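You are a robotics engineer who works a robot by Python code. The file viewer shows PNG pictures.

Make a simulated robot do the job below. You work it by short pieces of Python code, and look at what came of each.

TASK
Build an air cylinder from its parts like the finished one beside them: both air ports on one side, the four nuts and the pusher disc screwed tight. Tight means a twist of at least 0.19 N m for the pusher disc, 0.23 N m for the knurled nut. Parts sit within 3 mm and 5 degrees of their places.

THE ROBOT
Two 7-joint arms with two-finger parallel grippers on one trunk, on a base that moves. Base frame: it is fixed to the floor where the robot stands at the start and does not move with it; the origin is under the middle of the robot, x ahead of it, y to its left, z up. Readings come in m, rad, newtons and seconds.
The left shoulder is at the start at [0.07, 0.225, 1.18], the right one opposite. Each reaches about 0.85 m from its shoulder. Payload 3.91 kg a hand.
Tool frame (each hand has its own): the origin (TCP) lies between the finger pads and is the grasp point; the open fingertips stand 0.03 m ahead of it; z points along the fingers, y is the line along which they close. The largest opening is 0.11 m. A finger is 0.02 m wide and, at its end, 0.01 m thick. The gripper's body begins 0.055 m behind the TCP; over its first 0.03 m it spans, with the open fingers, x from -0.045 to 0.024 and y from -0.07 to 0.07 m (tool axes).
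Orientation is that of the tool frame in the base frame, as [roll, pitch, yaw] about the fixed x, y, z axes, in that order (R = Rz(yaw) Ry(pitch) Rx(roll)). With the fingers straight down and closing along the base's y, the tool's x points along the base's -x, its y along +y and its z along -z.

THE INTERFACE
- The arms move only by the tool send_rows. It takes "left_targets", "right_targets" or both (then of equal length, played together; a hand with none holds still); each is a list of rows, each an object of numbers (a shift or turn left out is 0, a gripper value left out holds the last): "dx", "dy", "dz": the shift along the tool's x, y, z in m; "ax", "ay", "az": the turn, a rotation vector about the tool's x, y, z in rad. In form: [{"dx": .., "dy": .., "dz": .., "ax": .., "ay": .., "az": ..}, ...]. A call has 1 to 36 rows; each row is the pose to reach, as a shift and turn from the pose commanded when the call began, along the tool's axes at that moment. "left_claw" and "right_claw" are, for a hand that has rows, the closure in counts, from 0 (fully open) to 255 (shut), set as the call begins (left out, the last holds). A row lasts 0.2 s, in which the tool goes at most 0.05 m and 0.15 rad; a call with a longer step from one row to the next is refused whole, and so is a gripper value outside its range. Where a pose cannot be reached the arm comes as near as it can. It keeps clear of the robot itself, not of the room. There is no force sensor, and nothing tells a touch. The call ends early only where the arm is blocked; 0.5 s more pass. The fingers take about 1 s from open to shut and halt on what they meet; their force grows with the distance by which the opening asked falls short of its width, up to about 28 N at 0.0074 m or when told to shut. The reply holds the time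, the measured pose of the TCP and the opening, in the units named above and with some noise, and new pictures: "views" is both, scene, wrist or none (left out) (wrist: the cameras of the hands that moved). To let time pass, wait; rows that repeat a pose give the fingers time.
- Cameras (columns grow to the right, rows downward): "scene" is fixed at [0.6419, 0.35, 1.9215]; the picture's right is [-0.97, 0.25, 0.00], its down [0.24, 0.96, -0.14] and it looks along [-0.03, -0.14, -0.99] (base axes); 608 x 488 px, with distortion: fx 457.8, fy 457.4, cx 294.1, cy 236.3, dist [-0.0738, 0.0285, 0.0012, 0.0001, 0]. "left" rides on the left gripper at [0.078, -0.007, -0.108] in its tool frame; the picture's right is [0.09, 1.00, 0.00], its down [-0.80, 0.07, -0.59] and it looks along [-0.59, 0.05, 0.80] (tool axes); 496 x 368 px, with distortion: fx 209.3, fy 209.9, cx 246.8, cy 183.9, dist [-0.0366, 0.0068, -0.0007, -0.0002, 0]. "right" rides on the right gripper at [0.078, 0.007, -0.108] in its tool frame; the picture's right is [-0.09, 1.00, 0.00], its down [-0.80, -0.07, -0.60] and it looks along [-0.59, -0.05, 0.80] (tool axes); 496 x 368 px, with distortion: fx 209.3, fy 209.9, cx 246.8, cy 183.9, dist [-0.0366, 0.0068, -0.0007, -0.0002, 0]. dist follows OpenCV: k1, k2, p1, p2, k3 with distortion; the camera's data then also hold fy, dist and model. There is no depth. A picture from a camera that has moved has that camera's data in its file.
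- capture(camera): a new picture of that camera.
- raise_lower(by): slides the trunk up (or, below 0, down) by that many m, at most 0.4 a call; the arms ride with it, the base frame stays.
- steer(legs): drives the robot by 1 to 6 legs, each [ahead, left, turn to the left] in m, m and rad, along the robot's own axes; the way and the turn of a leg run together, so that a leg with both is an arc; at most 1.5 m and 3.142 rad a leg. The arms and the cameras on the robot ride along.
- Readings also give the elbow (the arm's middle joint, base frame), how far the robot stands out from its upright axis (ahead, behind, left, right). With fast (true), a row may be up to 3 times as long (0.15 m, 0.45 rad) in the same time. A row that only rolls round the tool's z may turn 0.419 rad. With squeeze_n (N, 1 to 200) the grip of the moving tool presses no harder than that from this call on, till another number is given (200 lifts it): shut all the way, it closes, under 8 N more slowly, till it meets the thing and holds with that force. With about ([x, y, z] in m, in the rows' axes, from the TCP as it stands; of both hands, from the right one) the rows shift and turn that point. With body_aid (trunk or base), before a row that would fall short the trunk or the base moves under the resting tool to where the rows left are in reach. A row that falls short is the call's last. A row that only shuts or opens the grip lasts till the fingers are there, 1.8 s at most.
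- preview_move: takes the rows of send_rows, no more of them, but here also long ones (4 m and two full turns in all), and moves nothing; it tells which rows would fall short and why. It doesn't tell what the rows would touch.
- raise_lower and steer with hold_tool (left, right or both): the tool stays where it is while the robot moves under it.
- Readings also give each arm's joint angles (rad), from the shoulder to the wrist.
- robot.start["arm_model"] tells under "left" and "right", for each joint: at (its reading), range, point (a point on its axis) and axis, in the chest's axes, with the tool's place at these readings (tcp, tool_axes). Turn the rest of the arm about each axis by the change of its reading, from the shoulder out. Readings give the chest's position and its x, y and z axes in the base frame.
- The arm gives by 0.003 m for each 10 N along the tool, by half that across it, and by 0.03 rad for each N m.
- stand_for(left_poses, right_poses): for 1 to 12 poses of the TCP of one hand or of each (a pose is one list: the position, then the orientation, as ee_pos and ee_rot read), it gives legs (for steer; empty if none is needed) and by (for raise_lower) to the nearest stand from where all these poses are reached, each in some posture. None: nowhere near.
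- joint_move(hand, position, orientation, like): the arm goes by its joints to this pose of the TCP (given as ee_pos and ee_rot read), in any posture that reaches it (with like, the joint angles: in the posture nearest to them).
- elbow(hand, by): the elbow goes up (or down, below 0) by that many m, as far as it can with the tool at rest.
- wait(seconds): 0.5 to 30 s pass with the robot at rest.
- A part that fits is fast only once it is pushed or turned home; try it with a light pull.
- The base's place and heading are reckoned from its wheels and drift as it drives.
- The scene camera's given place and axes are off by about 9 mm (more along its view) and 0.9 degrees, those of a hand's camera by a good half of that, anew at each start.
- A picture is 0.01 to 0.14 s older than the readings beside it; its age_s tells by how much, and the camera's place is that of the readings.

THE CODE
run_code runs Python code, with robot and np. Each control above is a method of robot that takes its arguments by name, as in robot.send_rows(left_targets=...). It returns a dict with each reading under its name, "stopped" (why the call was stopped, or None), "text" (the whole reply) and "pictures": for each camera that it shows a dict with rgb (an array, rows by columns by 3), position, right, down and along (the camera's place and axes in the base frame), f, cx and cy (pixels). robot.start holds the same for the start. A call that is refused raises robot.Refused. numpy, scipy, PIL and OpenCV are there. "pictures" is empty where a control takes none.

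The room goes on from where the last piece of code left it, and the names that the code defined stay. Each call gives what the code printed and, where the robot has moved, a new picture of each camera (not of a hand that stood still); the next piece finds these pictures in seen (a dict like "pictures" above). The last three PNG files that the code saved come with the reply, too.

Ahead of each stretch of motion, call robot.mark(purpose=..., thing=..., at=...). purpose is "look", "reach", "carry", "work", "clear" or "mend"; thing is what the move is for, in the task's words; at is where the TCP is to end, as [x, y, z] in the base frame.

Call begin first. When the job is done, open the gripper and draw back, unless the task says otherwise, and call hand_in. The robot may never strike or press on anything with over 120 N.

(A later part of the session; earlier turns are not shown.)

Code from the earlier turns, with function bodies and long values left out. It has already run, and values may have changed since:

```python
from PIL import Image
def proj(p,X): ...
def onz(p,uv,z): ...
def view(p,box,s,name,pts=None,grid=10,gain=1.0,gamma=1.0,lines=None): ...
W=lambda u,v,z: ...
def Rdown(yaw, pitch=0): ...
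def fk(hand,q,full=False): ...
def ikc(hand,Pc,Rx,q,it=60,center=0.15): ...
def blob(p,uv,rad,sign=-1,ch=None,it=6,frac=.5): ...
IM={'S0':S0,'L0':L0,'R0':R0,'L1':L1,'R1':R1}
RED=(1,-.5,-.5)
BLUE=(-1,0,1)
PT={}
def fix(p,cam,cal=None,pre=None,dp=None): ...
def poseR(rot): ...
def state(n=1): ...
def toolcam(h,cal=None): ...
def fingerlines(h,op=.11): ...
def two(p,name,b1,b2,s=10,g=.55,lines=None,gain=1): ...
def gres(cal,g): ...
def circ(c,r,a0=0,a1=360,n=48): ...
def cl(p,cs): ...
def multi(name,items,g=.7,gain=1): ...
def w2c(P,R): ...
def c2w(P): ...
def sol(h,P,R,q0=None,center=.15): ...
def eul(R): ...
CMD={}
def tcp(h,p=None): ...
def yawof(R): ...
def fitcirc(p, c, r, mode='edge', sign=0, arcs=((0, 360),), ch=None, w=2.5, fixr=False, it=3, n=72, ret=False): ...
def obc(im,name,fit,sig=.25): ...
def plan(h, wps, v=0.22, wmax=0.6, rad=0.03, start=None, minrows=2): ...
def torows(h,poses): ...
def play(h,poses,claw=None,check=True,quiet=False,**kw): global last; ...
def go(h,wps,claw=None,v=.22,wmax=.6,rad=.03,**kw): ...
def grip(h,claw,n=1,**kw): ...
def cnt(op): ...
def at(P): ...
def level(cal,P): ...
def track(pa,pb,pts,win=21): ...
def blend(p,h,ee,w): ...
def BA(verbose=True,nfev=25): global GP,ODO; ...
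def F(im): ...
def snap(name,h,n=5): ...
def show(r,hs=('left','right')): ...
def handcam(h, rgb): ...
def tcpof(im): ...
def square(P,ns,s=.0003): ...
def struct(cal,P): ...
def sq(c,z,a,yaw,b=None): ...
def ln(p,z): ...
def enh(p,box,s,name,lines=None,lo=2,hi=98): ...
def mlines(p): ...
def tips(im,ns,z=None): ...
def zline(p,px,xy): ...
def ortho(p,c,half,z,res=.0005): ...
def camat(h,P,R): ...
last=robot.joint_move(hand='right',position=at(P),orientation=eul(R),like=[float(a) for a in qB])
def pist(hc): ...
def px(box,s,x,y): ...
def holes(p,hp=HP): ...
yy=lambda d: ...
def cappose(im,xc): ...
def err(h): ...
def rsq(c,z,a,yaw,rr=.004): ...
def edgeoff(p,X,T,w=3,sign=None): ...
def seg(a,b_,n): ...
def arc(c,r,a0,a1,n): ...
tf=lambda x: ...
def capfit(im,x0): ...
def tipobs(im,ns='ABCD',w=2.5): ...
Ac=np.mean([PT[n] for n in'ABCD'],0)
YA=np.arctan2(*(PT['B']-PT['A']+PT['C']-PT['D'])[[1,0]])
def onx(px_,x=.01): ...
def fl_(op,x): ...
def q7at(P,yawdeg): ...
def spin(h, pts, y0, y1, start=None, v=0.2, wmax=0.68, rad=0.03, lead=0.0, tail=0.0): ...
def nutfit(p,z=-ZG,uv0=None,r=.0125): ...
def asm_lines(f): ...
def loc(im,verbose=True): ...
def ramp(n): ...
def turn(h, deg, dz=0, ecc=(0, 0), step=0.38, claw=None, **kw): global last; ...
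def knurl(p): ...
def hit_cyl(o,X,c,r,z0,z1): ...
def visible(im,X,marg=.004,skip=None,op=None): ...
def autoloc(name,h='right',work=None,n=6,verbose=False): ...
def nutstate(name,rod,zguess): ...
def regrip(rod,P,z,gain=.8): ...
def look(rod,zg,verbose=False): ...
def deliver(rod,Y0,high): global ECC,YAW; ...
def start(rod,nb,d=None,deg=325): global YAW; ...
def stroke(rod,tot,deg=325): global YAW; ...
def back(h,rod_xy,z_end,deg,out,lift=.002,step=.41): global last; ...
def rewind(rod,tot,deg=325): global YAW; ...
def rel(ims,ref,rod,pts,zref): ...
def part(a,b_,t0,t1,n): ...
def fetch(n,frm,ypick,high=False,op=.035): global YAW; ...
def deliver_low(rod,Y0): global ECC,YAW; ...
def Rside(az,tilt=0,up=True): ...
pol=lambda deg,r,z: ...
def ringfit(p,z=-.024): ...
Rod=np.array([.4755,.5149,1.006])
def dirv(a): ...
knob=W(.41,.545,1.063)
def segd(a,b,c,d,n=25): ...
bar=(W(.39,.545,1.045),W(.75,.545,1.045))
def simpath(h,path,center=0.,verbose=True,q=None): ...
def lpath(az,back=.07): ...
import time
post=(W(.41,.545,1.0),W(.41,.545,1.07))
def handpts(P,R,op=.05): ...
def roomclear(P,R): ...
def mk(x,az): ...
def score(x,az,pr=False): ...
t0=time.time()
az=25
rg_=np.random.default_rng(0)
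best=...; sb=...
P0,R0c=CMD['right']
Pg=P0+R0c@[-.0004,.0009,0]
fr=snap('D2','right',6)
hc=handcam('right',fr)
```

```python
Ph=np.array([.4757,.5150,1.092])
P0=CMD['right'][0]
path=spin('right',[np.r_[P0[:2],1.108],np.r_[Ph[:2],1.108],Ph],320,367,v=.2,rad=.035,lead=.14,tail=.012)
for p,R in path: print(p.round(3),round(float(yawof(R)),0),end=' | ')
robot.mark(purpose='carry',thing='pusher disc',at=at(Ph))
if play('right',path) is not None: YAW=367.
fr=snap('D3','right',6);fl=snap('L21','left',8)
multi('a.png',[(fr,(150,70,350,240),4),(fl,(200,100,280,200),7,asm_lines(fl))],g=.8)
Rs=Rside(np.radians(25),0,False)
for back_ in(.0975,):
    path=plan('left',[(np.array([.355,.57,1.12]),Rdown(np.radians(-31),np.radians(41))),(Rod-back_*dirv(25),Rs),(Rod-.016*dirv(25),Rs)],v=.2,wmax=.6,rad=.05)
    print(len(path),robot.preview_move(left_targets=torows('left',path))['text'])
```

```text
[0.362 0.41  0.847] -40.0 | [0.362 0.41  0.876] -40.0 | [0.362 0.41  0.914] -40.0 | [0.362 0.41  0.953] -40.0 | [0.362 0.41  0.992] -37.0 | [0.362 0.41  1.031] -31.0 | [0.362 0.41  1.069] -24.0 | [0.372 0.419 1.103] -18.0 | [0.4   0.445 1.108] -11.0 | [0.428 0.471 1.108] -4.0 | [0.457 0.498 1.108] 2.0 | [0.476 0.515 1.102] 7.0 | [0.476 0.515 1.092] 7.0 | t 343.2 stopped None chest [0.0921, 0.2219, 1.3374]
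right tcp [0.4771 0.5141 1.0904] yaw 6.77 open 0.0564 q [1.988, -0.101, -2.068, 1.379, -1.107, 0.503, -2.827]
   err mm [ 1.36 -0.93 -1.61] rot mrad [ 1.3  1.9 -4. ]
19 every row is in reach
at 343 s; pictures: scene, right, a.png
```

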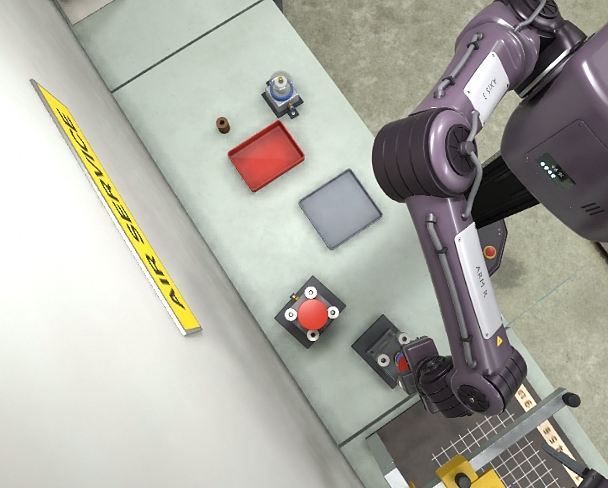

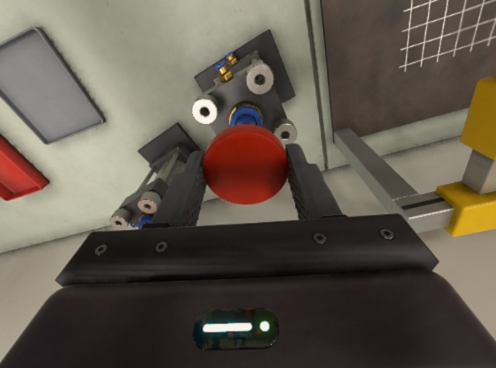

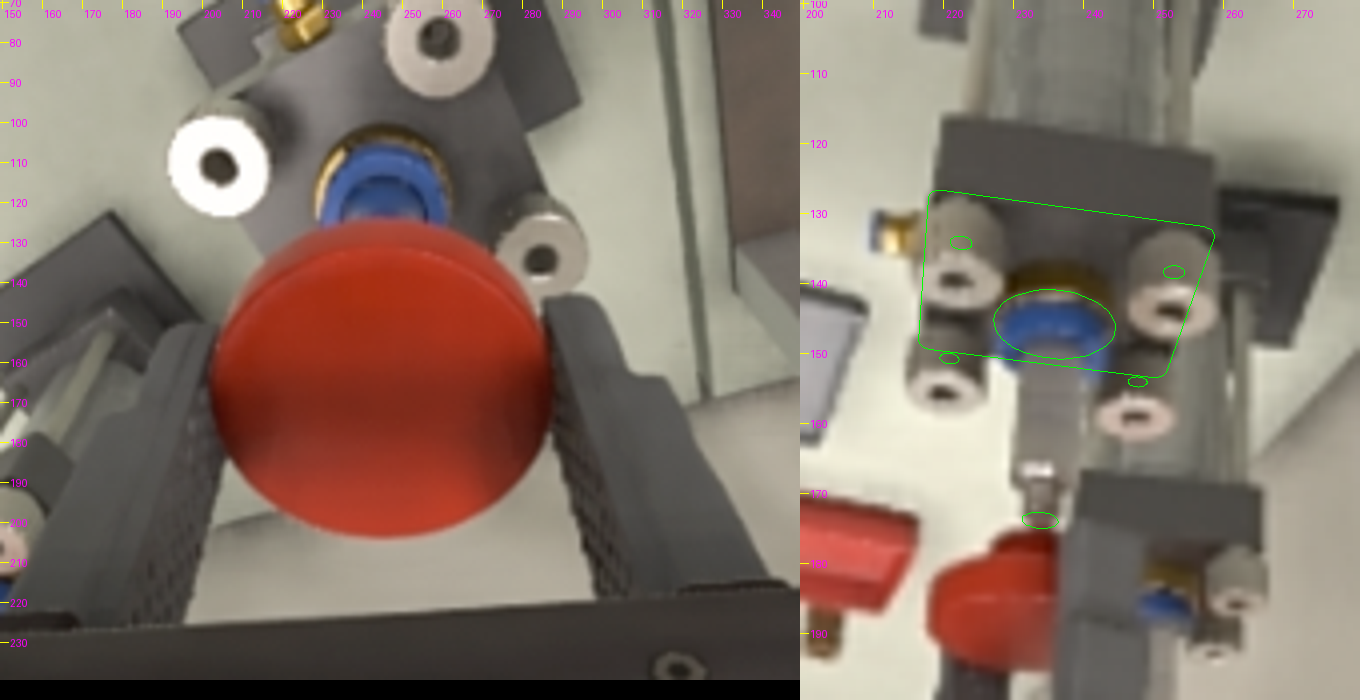

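```python
Rod=np.array([.4755,.5149,1.008])
path=plan('left',[(np.array([.355,.57,1.12]),Rdown(np.radians(-31),np.radians(41))),(Rod-.1*dirv(25),Rs),(Rod-.075*dirv(25),Rs)],v=.2,wmax=.6,rad=.05)
print(np.min([roomclear(*k) for k in path],0))
robot.mark(purpose='reach',thing='piston rod',at=at(Rod-.016*dirv(25)))
play('left',path,claw=cnt(.042))
print(last['left_elbow'])
fl=snap('L22','left',8)
Image.fromarray(fl['rgb']).resize((992,736),Image.BICUBIC).save('a.png')
```

```text
[0.0298 0.008  0.0371]
t 347.8 stopped None chest [0.092, 0.22, 1.3375]
left tcp [0.4067 0.4836 1.0081] yaw 84.98 open 0.0418 q [0.136, 0.574, -1.482, 1.92, 1.388, -0.145, 0.241]
   err mm [-0.8   0.39  0.09] rot mrad [-3.5  0.3 -0.8]
[0.0026, 0.595, 1.0752]
at 348 s; pictures: scene, left, a.png
```

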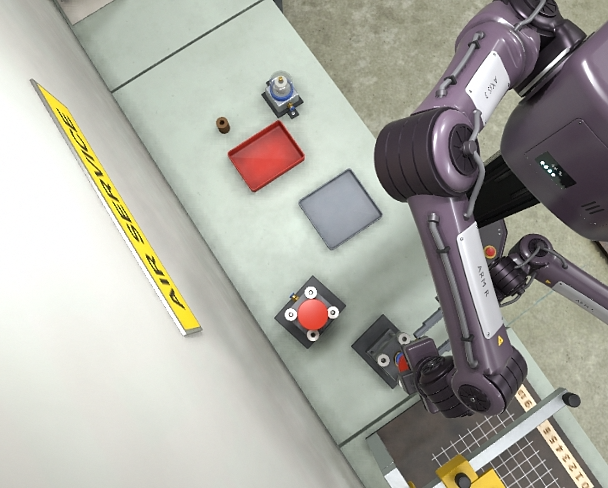

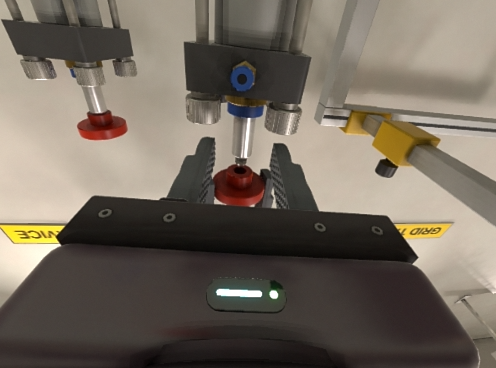

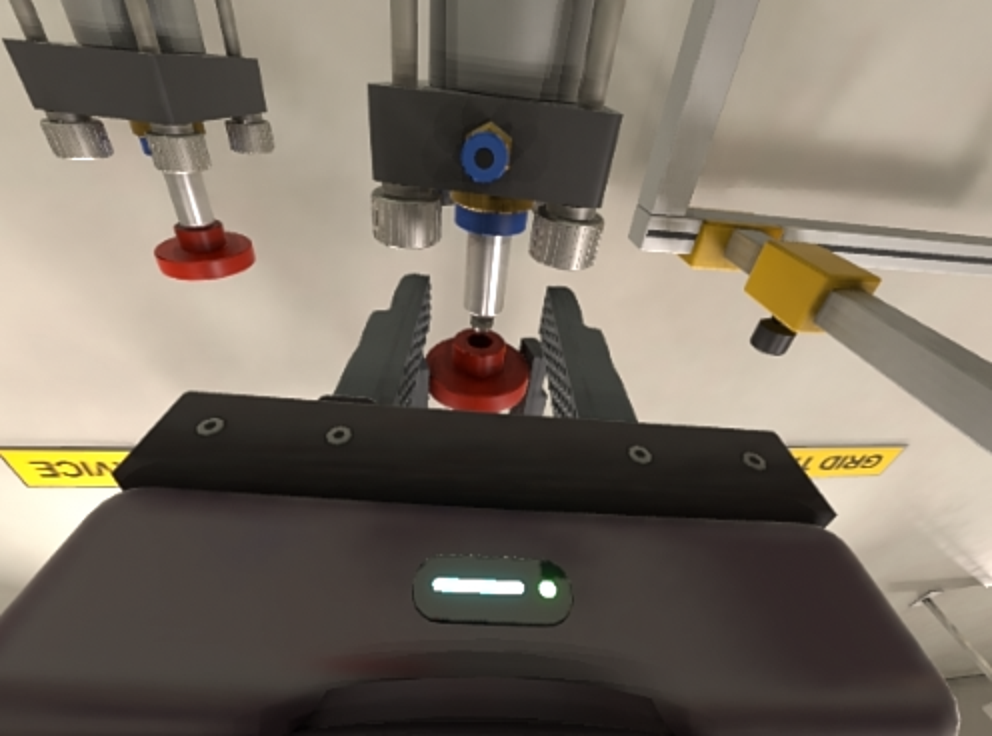

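```python
fl=F('L22')
def side_lines(f,c=Ac):
    L=cl(f,[(*c[:2],.989,.015),(*c[:2],1.0326,.010),(*c[:2],1.0436,.005)]+[(*PT[n][:2],.990,.012) for n in 'AD'])
    return L+[proj(f,rsq(c,.9677,.04,YA))]
multi('a.png',[(fl,(175,30,320,215),6,side_lines(fl))],g=.7)
multi('b.png',[(fl,(0,10,145,150),5),(fl,(175,30,320,215),5)],g=.7)
```

```text
at 348 s; pictures: a.png, b.png
```

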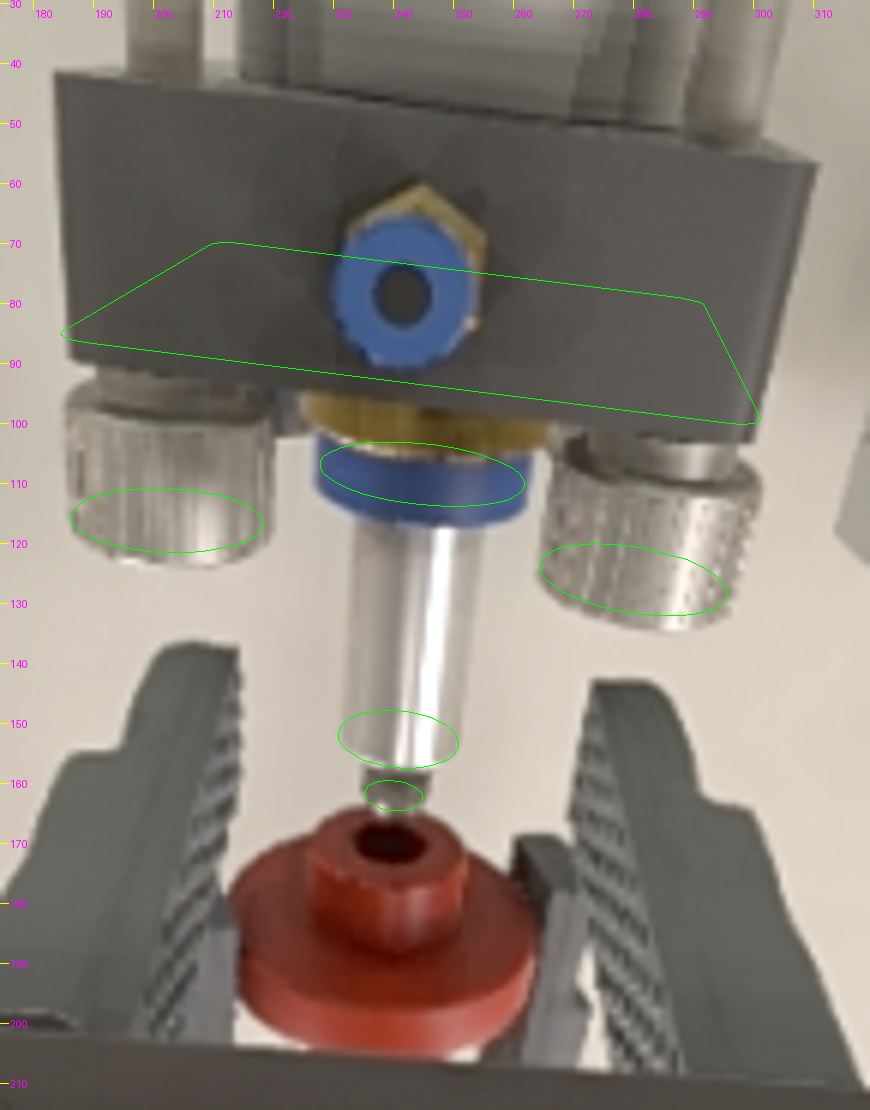

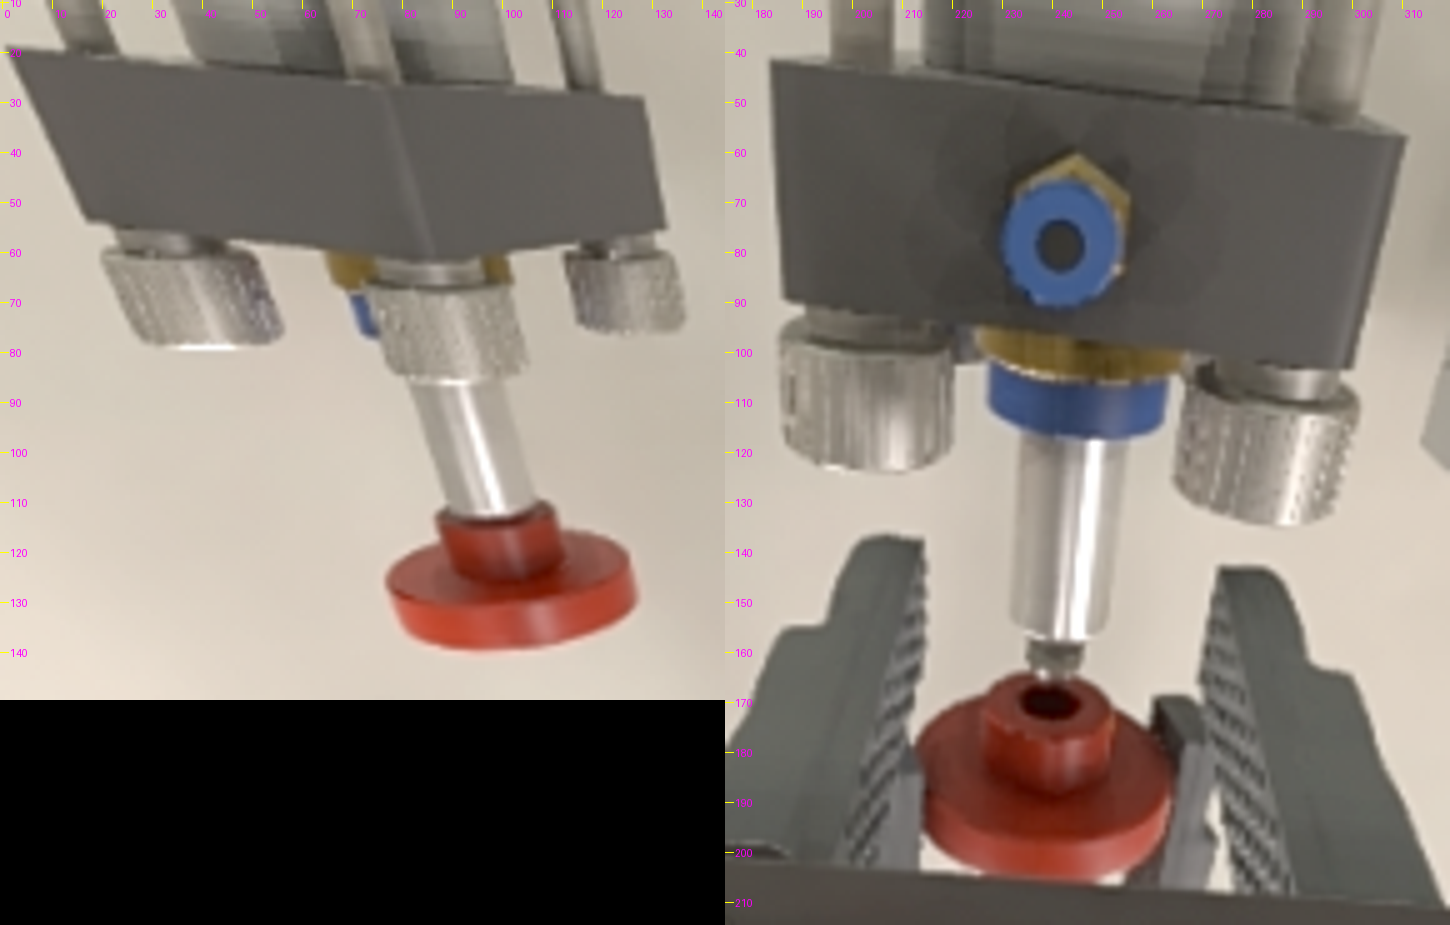

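```python
def lcam(name):
    q=dict(toolcam('left'));q['rgb']=IM[name]['rgb'];return q
def cyl_side(f,c,axis,r,hs,w=2.5,ch=None):
    # lateral offset and radius of a cylinder from its two outline edges; c: point on the axis; hs: offsets along the axis
    g=f if ch is None else dict(f,rgb=np.repeat((f['rgb'].astype(np.float32)@np.array(ch,np.float32))[...,None],3,2))
    axis=np.array(axis,float);c=np.array(c,float);v=c-f['position'];v-=axis*(v@axis);D=np.linalg.norm(v);v/=D;s=np.cross(axis,v);res=[]
    for sg in(1,-1):
        e=sg*s*np.sqrt(1-(r/D)**2)-v*r/D;X=c+r*e+np.outer(hs,axis);E,nn,off,st,_=edgeoff(g,X,np.tile(axis,(len(hs),1)),w=w)
        k=((proj(f,X+1e-4*s)-proj(f,X))*nn).sum(1)/1e-4;res.append(off/k)
    res=np.array(res);m=np.median(res,1)
    return c+s*m.mean(),r+(m[0]-m[1])/2,res
lc=lcam('L22')
c,r,res=cyl_side(lc,[0,0,.075],[-1,0,0],.010,np.linspace(-.008,.02,10));print(c,r,(res*1000).round(1))
c,r,res=cyl_side(lc,[0,0,.075],[-1,0,0],.015,np.linspace(-.023,-.019,5),ch=BLUE);print(c,r,(res*1000).round(1))
op=last['left_opening'];L=[proj(lc,np.array([[.01,s*op/2,0],[.01,s*op/2,.03],[-.01,s*op/2,.03],[-.01,s*op/2,0]])) for s in(1,-1)]
multi('a.png',[(lc,(190,110,300,200),10,L)],g=.7)
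```

```text
[ 0.     -0.0002  0.075 ] 0.00975154602788317 [[-0.5 -0.4 -0.5 -0.4 -0.4 -0.3 -0.5 -0.2 -0.4 -0.3]
 [ 0.1 -0.   0.   0.1  0.1  0.1  0.1  0.1  0.1  0. ]]
[ 0.     -0.0003  0.075 ] 0.015502944455819108 [[ 0.5  0.4  0.2  0.2  0.1]
 [ 1.6 -1.1 -0.9 -0.8 -0.8]]
at 348 s; pictures: a.png
```

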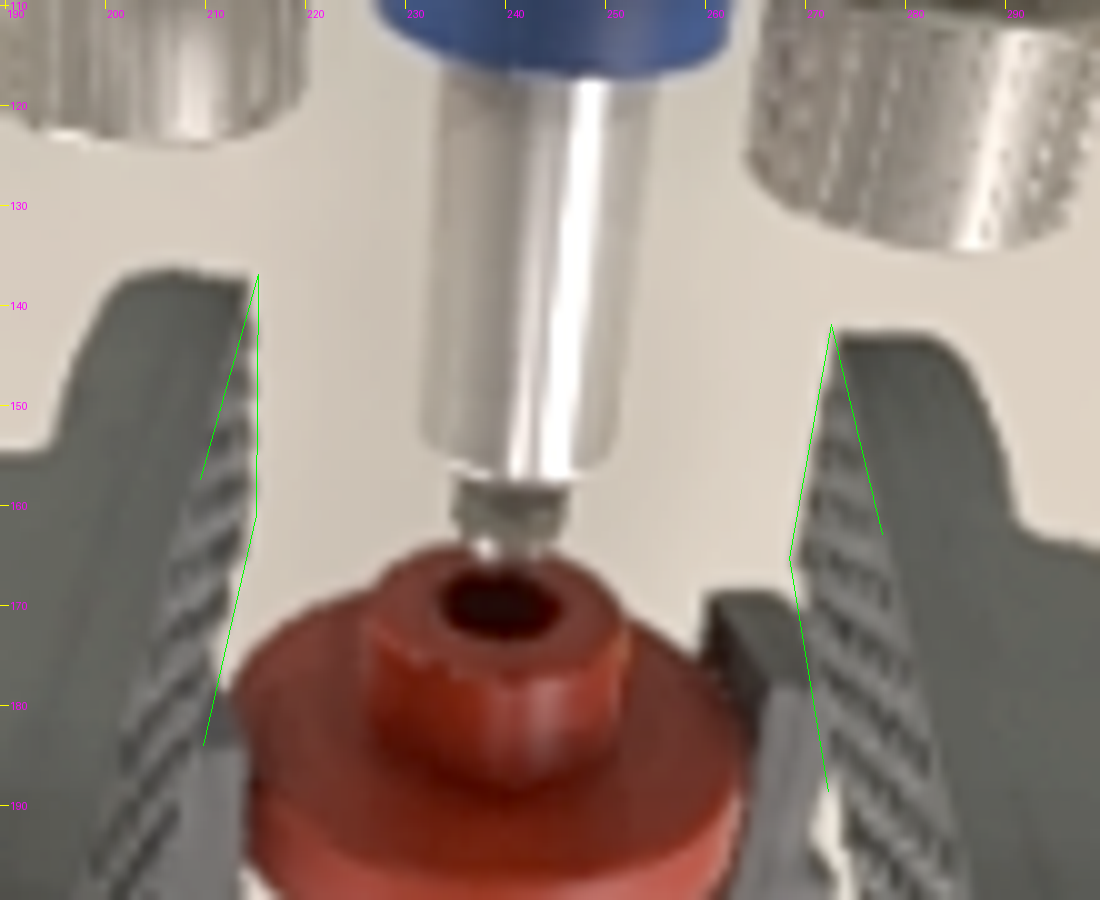

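```python
Pl=Rod-.016*dirv(25)+[0,0,.0005]
robot.mark(purpose='reach',thing='piston rod',at=at(Pl))
go('left',[(Pl,Rs)],v=.08)
fl=snap('L23','left',8);lc=lcam('L23')
c,r,res=cyl_side(lc,[0,0,.016],[-1,0,0],.010,np.linspace(-.008,.018,10));print(c,r,(res*1000).round(1))
multi('a.png',[(fl,(165,90,315,225),8,side_lines(fl))],g=.7)
```

```text
t 349.3 stopped None chest [0.0923, 0.2201, 1.337]
left tcp [0.4601 0.507  1.0082] yaw 92.98 open 0.0418 q [0.12, 0.513, -1.269, 1.838, 1.18, -0.176, 0.276]
   err mm [-0.9  -1.14 -0.26] rot mrad [-2.5 -0.1 -1.4]
[ 0.     -0.0003  0.016 ] 0.009762984859223486 [[-0.4 -0.4 -0.6 -0.4 -0.6 -0.5 -0.6 -0.5 -0.5 -0.5]
 [-0.  -0.  -0.1  0.   0.1  0.1 -0.1 -0.1 -0.1  0.2]]
at 349 s; pictures: scene, left, a.png
```

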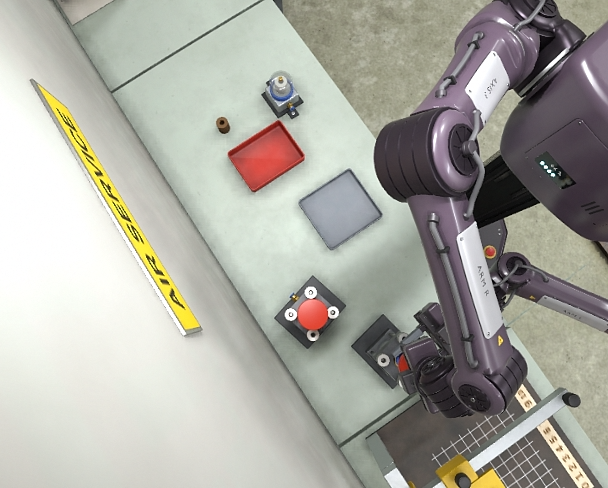

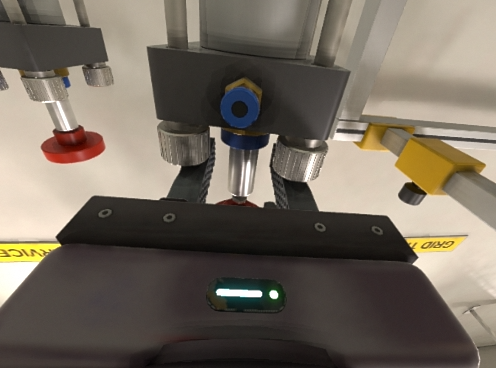

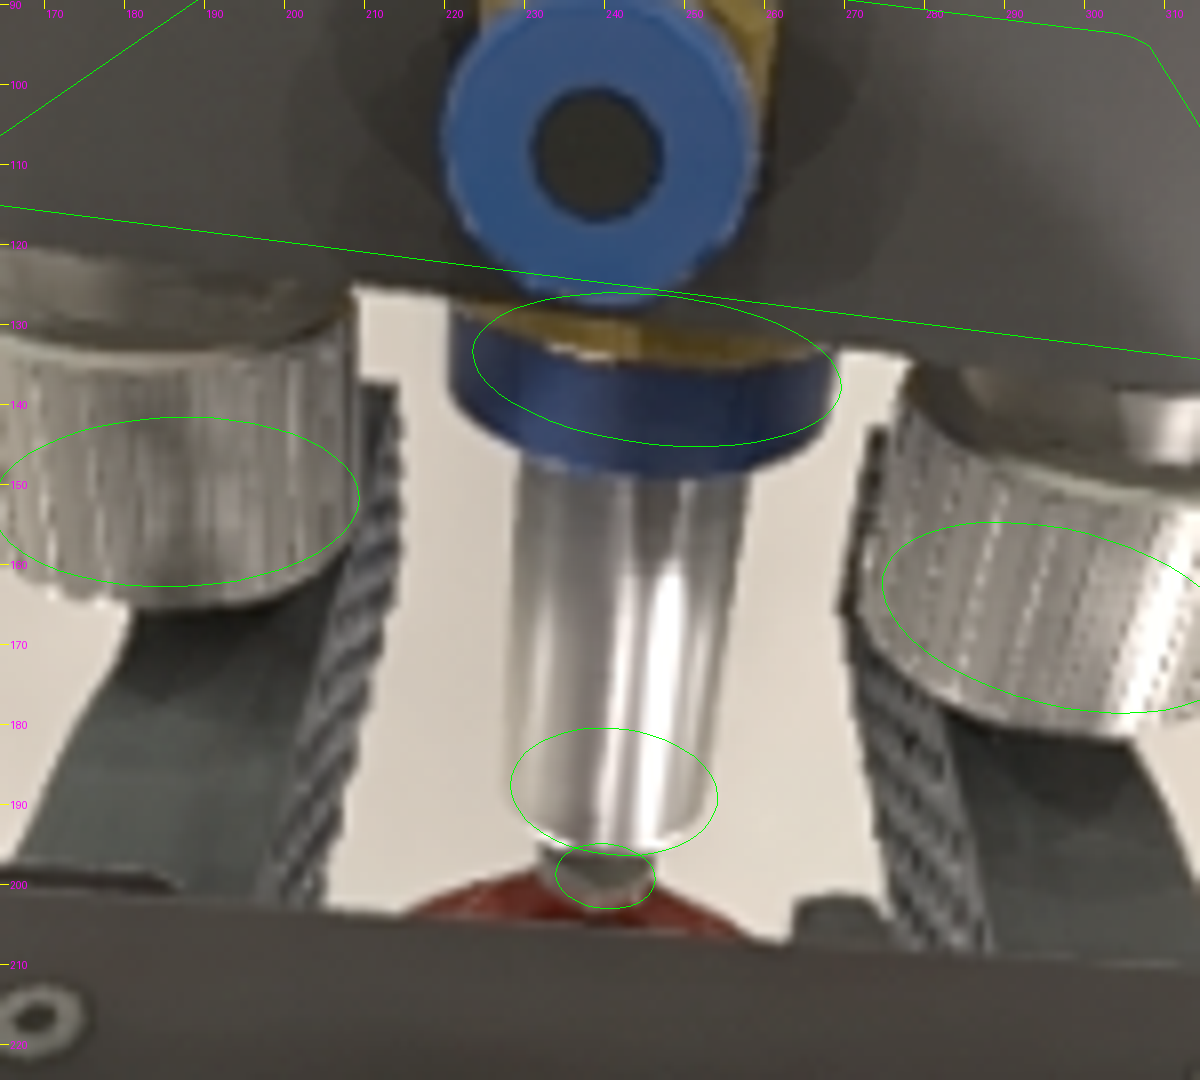

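```python
Pl2=CMD['left'][0]+Rs@[0,-.0003,0]
robot.mark(purpose='reach',thing='piston rod',at=at(Pl2))
play('left',[(Pl2,Rs)]*3,claw=255,check=False)
fl=snap('L24','left',8);lc=lcam('L24')
P,Rr=autoloc('D4','right',verbose=True);fr=F('D4');print('tcp',P,'yaw',yawof(Rr),'tilt',(Rr[:,2]*1000).round(1),'vs cmd',((P-CMD['right'][0])*1000).round(1))
hc=handcam('right',fr)
for z in(-.011,-.012,-.013): print(z,fitcirc(hc,np.array([.0,.0,z]),.028,'edge',0,arcs=[(-60,60)],ch=RED,w=3,fixr=False))
f22=F('L22')
hole=blob(f22,(239.3,170),7.5);print('hole px',hole,[onz(f22,hole,z).round(4) for z in(1.051,1.052,1.053)])
for nm,cc,r_,hs,ch in(('rod',[*Ac[:2],1.015],.00976,np.linspace(-.012,.012,9),None),('stud',[*Ac[:2],1.039],.006,np.linspace(-.001,.001,3),None),('hub',[*Ac[:2],1.058],.0135,np.linspace(-.002,.004,4),None)):
    c,r,res=cyl_side(f22,cc,[0,0,1],r_,hs,w=2,ch=ch);print(nm,'lateral mm',((c-np.r_[Ac[:2],0])@dirv(115)*1000).round(2),r.round(5),(res*1000).round(1))
print('hole lateral',(onz(f22,hole,1.052)-np.r_[Ac[:2],0])@dirv(115)*1000,'along',(onz(f22,hole,1.052)-np.r_[Ac[:2],0])@dirv(25)*1000)
multi('a.png',[(fl,(190,110,300,215),6),(fr,(170,50,320,215),4,asm_lines(fr))],g=.7)
```

```text
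t 350.7 stopped None chest [0.0922, 0.2203, 1.337]
left tcp [0.4606 0.5073 1.008 ] yaw 120.74 open 0.0197 q [0.12, 0.511, -1.269, 1.836, 1.18, -0.173, 0.272]
   err mm [-0.53 -0.61 -0.45] rot mrad [-0.5 -0.3 -0.5]
D4 dp [-0.8  0.1 -0.1  0.   0.5  0. ] {'NA': [-0.0, 0.0], 'ND': [0.1, -0.3]}
tcp [0.4758 0.5145 1.0902] yaw 6.730028511652937 tilt [   -2.6     1.  -1000. ] vs cmd [ 0.1 -0.5 -1.8]
-0.011 (array([-0.0006,  0.0001, -0.011 ]), 0.02794, 0.06, 24)
-0.012 (array([ 0.0001,  0.0001, -0.012 ]), 0.02817, 0.06, 24)
-0.013 (array([ 0.0007, -0.    , -0.013 ]), 0.0284, 0.04, 24)
hole px (239.44, 170.09) [array([0.4717, 0.5134, 1.051 ]), array([0.4731, 0.5141, 1.052 ]), array([0.4746, 0.5148, 1.053 ])]
rod lateral mm 0.28 0.00977 [[0.3 0.2 0.2 0.2 0.4 0.2 0.4 0.4 0.3]
 [0.2 0.2 0.3 0.3 0.3 0.3 0.3 0.3 0.3]]
stud lateral mm 0.35 0.00581 [[0.2 0.2 0.1]
 [0.7 0.5 0.5]]
hub lateral mm -0.13 0.01428 [[ 0.9  0.8  0.4  0.5]
 [-0.9 -1.  -1.   1. ]]
hole lateral 0.06162698374569049 along -2.0993195639186446
at 351 s; pictures: scene, left, a.png
```

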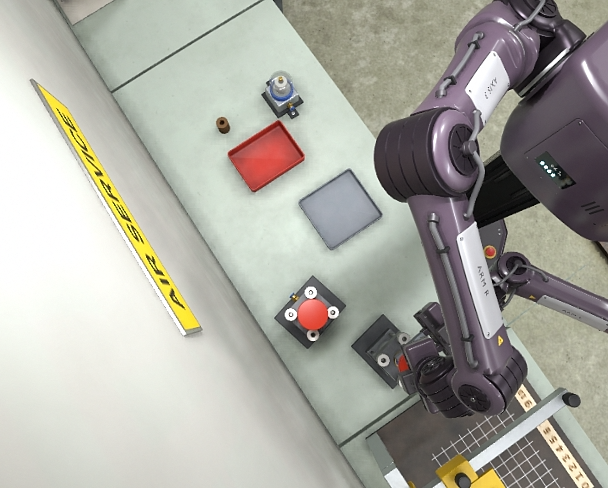

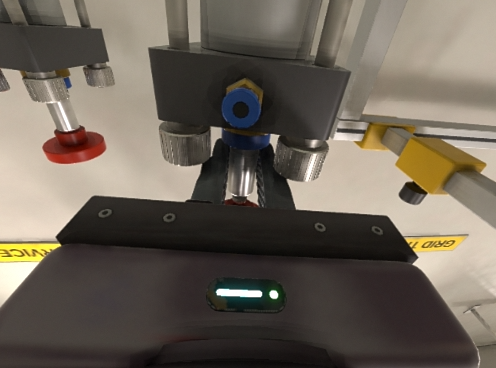

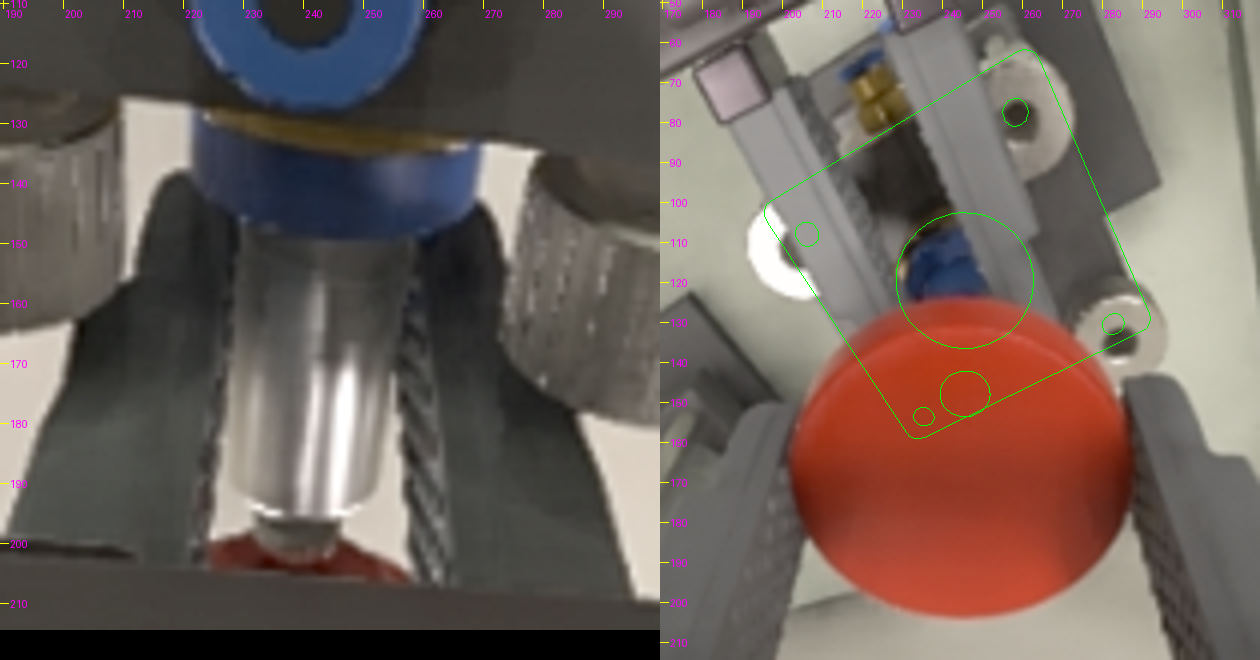

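```python
P0,R0c=CMD['right'];Pd=P0+[-.0006,.0004,-.0125]
robot.mark(purpose='carry',thing='pusher disc',at=at(Pd))
go('right',[(P0+[-.0006,.0004,-.004],R0c),(Pd,R0c)],v=.015,rad=.002)
def discz(name):
    hc=handcam('right',IM[name]);best=None
    for z in np.arange(-.004,-.022,-.001):
        o=fitcirc(hc,np.array([.0,.0,z]),.0283,'edge',0,arcs=[(-60,60)],ch=RED,w=3,fixr=True,it=2)
        if o[3]>20 and abs(o[0][0])<.003 and(best is None or abs(o[0][0]-.0004)<abs(best[0][0]-.0004)): best=o
    return best
def dstate(nr,nl,box=(195,150,290,215)):
    P,Rr=autoloc(nr,'right',verbose=True);fl=snap(nl,'left',8)
    print('tcp',P,'yaw %.2f'%yawof(Rr),'vs cmd',((P-CMD['right'][0])*1000).round(1),'disc in hand',discz(nr))
    multi('a.png',[(fl,box,8),(F(nr),(170,50,320,215),4)],g=.7);return P
dstate('D5','L25')
```

```text
t 352.3 stopped None chest [0.0922, 0.2202, 1.337]
right tcp [0.4765 0.5152 1.0794] yaw 6.68 open 0.0564 q [1.972, -0.12, -2.089, 1.365, -1.089, 0.501, -2.822]
   err mm [ 1.43 -0.2  -0.11] rot mrad [-2.3  0.9 -5.5]
D5 dp [-0.7 -0.3 -0.3 -0.2  0.5 -0. ] {'NA': [0.1, -0.2], 'ND': [-0.3, -0.1]}
numpy/_core/fromnumeric.py:3860: RuntimeWarning: Mean of empty slice.
  return _methods._mean(a, axis=axis, dtype=dtype,
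numpy/_core/_methods.py:144: RuntimeWarning: invalid value encountered in scalar divide
  ret = ret.dtype.type(ret / rcount)
tcp [0.4758 0.5148 1.0791] yaw 6.68 vs cmd [ 0.7 -0.6 -0.4] disc in hand (array([-0.   , -0.   , -0.012]), 0.0283, 0.05, 24)
at 352 s; pictures: scene, right, left, a.png
```

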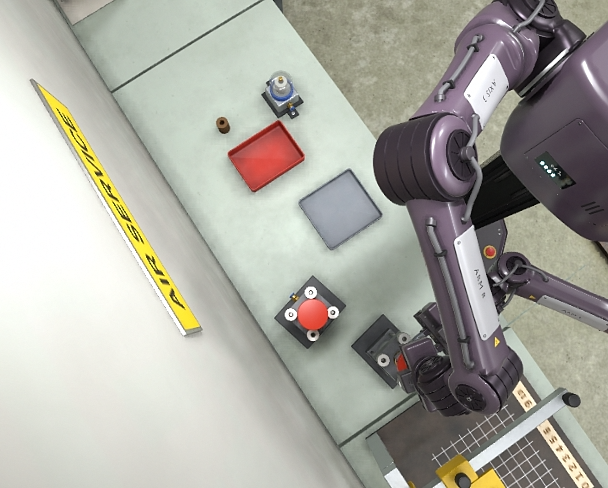

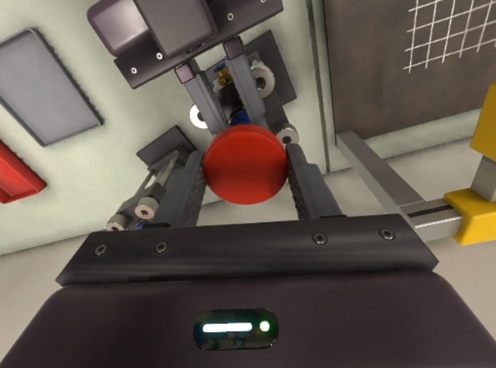

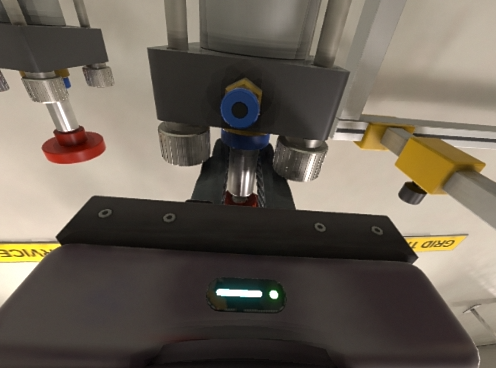

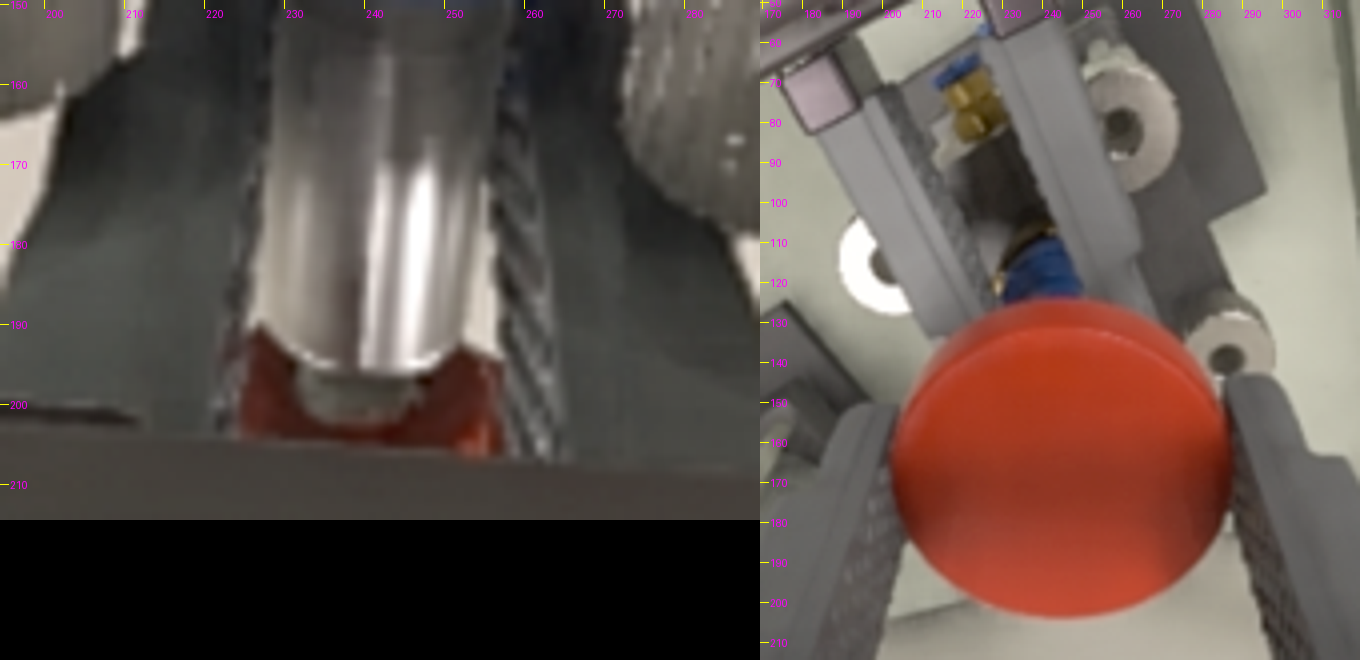

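```python
s=ramp(17);rows=[{'az':float(np.radians(328)*t),'dz':float(.002*t)} for t in s]
pv=robot.preview_move(right_targets=rows);print(pv['text'])
if 'every row is in reach' in pv['text']:
    robot.mark(purpose='work',thing='pusher disc',at=at(CMD['right'][0]-[0,0,.002]))
    turn('right',328,.002);YAW-=328;show(last)
    dstate('D6','L26')
```

```text
every row is in reach
t 356.1 stopped None chest [0.0913, 0.2198, 1.3381]
left tcp [0.4604 0.5078 1.0079] yaw 121.34 open 0.0197 q [0.119, 0.511, -1.269, 1.833, 1.182, -0.171, 0.278]
   err mm [-0.74 -0.1  -0.55] rot mrad [-1.5 -0.9  0.7]
right tcp [0.4755 0.5166 1.0778] yaw 38.86 open 0.0564 q [1.829, -0.08, -1.911, 1.299, -1.293, 0.342, 2.779]
   err mm [0.43 1.18 0.29] rot mrad [-4.   0.6 -2.4]
D6 dp [ 0.1 -1.1 -0.  -0.5 -0.   0.1] {'NA': [-0.4, -0.2], 'm1': [-0.0, 0.1], 'm2': [-0.1, 0.2], 'm3': [0.4, -0.1]}
tcp [0.4756 0.5154 1.0778] yaw 38.87 vs cmd [0.5 0.  0.3] disc in hand (array([ 0.0008,  0.    , -0.013 ]), 0.0283, 0.04, 24)
at 356 s; pictures: scene, right, left, a.png
```

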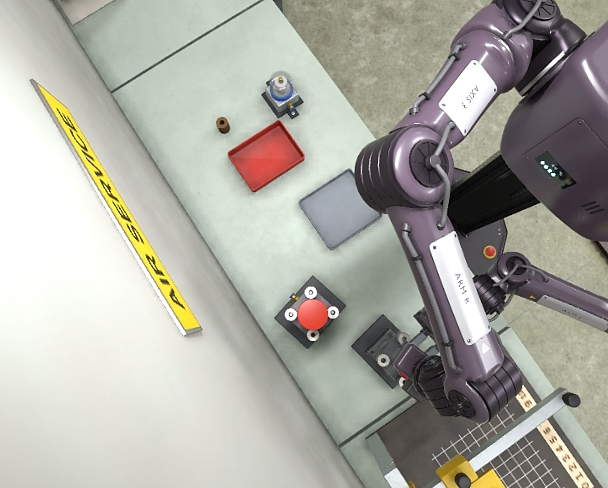

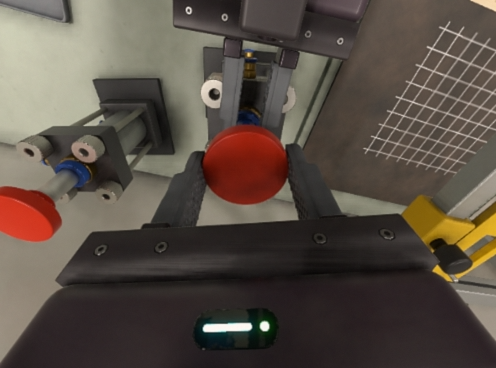

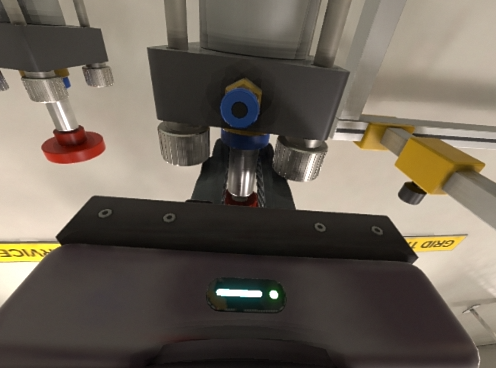

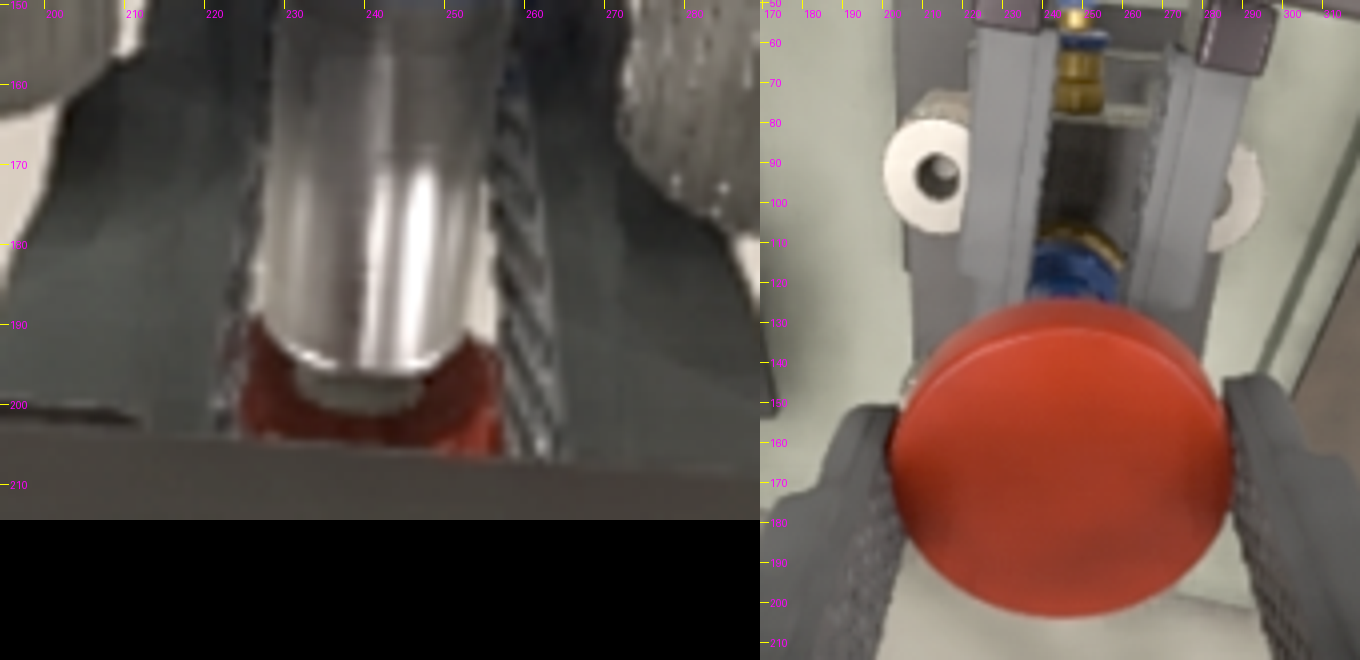

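```python
import warnings;warnings.filterwarnings('ignore')
def subedge(prof,lo,hi,sign):
    x=np.arange(lo,hi,.05);from scipy.interpolate import CubicSpline
    cs=CubicSpline(np.arange(len(prof)),prof);d=(cs(x+.6)-cs(x-.6))*sign;j=d.argmax();w=np.clip(d-.6*d[j],0,None)*(abs(x-x[j])<1);return float((w*x).sum()/w.sum())
def gap(name):
    g=IM[name]['rgb'].astype(float);lum=g[:,241:247].mean((1,2));red=(g[:,236:243]@np.array(RED)).mean(1)/np.maximum(g[:,236:243].mean((1,2)),20)
    sh=subedge(lum,191,200,-1);ho=subedge(red,193,205,1);fa=subedge(g[:,254,1],182,200,-1)
    return round(sh,2),round(ho,2),round(fa,2)
def disctop(name):
    hc=handcam('right',IM[name]);o=fitcirc(hc,np.array([.0003,.0,-.012]),.0283,'edge',0,arcs=[(-60,60)],ch=RED,w=3,fixr=True);P,Rr=tcpof(name)
    ex=(Rr.T@(np.array([.4757,.515,P[2]-.012])-P))*[-1,1,-1]
    return round(P[2]-.012-(ex[0]-o[0][0])/.93,4),(o[0][:2]*1000).round(1),(ex[:2]*1000).round(1)
for a,b in(('D5','L25'),('D6','L26')): print(gap(b),disctop(a))
lc=lcam('L26');print('px per mm',(proj(lc,[-.032,0,.010])-proj(lc,[-.031,0,.010]))[0],(proj(lc,[-.032,0,.025])-proj(lc,[-.031,0,.025]))[0])
DN=[6]
def rewind(deg,zc,xy=(.4751,.5152)):
    global YAW
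    grip('right',cnt(.068),quiet=True)
    back('right',np.array(xy),zc,deg,np.zeros(3),lift=0.);YAW+=deg
    grip('right',255,quiet=True)
def dstroke(deg,dz,step=.38):
    global YAW
    turn('right',deg,dz,step=step);YAW-=deg;DN[0]+=1;n=DN[0];show(last)
    P,Rr=autoloc('D%d'%n,'right');fl=snap('LD%d'%n,'left',8);print('tcp',P,'yaw %.2f'%yawof(Rr),'cmd yaw %.2f'%yawof(CMD['right'][1]),'vs cmd',((P-CMD['right'][0])*1000).round(1),'top',disctop('D%d'%n),'gap',gap('LD%d'%n))
    multi('a.png',[(fl,(195,150,290,215),8),(F('D%d'%n),(170,50,320,215),4)],g=.7);return P
robot.mark(purpose='work',thing='pusher disc',at=at([.4755,.515,1.0765]))
rewind(328,1.0785);print(last['right_opening'],last['right_joint angles'])
dstroke(328,.0016)
```

```text
(195.98, 202.57, 193.02) (np.float64(1.0671), array([-0., -0.]), array([-0. ,  0.2]))
(195.99, 201.33, 191.69) (np.float64(1.0658), array([-0.1,  0.1]), array([-0.2, -0.3]))
px per mm [-0.096  0.988] [-0.0909  0.9607]
0.0565 [2.115, -0.199, -2.278, 1.422, -0.822, 0.639, -2.656]
t 365.8 stopped None chest [0.0907, 0.2206, 1.3366]
left tcp [0.4602 0.5075 1.0079] yaw -179.2 open 0.0197 q [0.12, 0.513, -1.269, 1.838, 1.182, -0.171, 0.272]
   err mm [-0.9  -0.38 -0.59] rot mrad [ 0.  -1.7 -1.5]
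right tcp [0.4748 0.5151 1.0769] yaw 38.73 open 0.0565 q [1.819, -0.075, -1.892, 1.297, -1.314, 0.321, 2.777]
   err mm [-0.34 -0.12 -0.04] rot mrad [-4.5 -5.6 -4.7]
tcp [0.4748 0.5145 1.0767] yaw 38.72 cmd yaw 39.00 vs cmd [-0.3 -0.7 -0.2] top (np.float64(1.0634), array([-0.2,  0.2]), array([ 1. , -0.1])) gap (195.98, 199.65, 189.99)
at 366 s; pictures: scene, left, a.png
```

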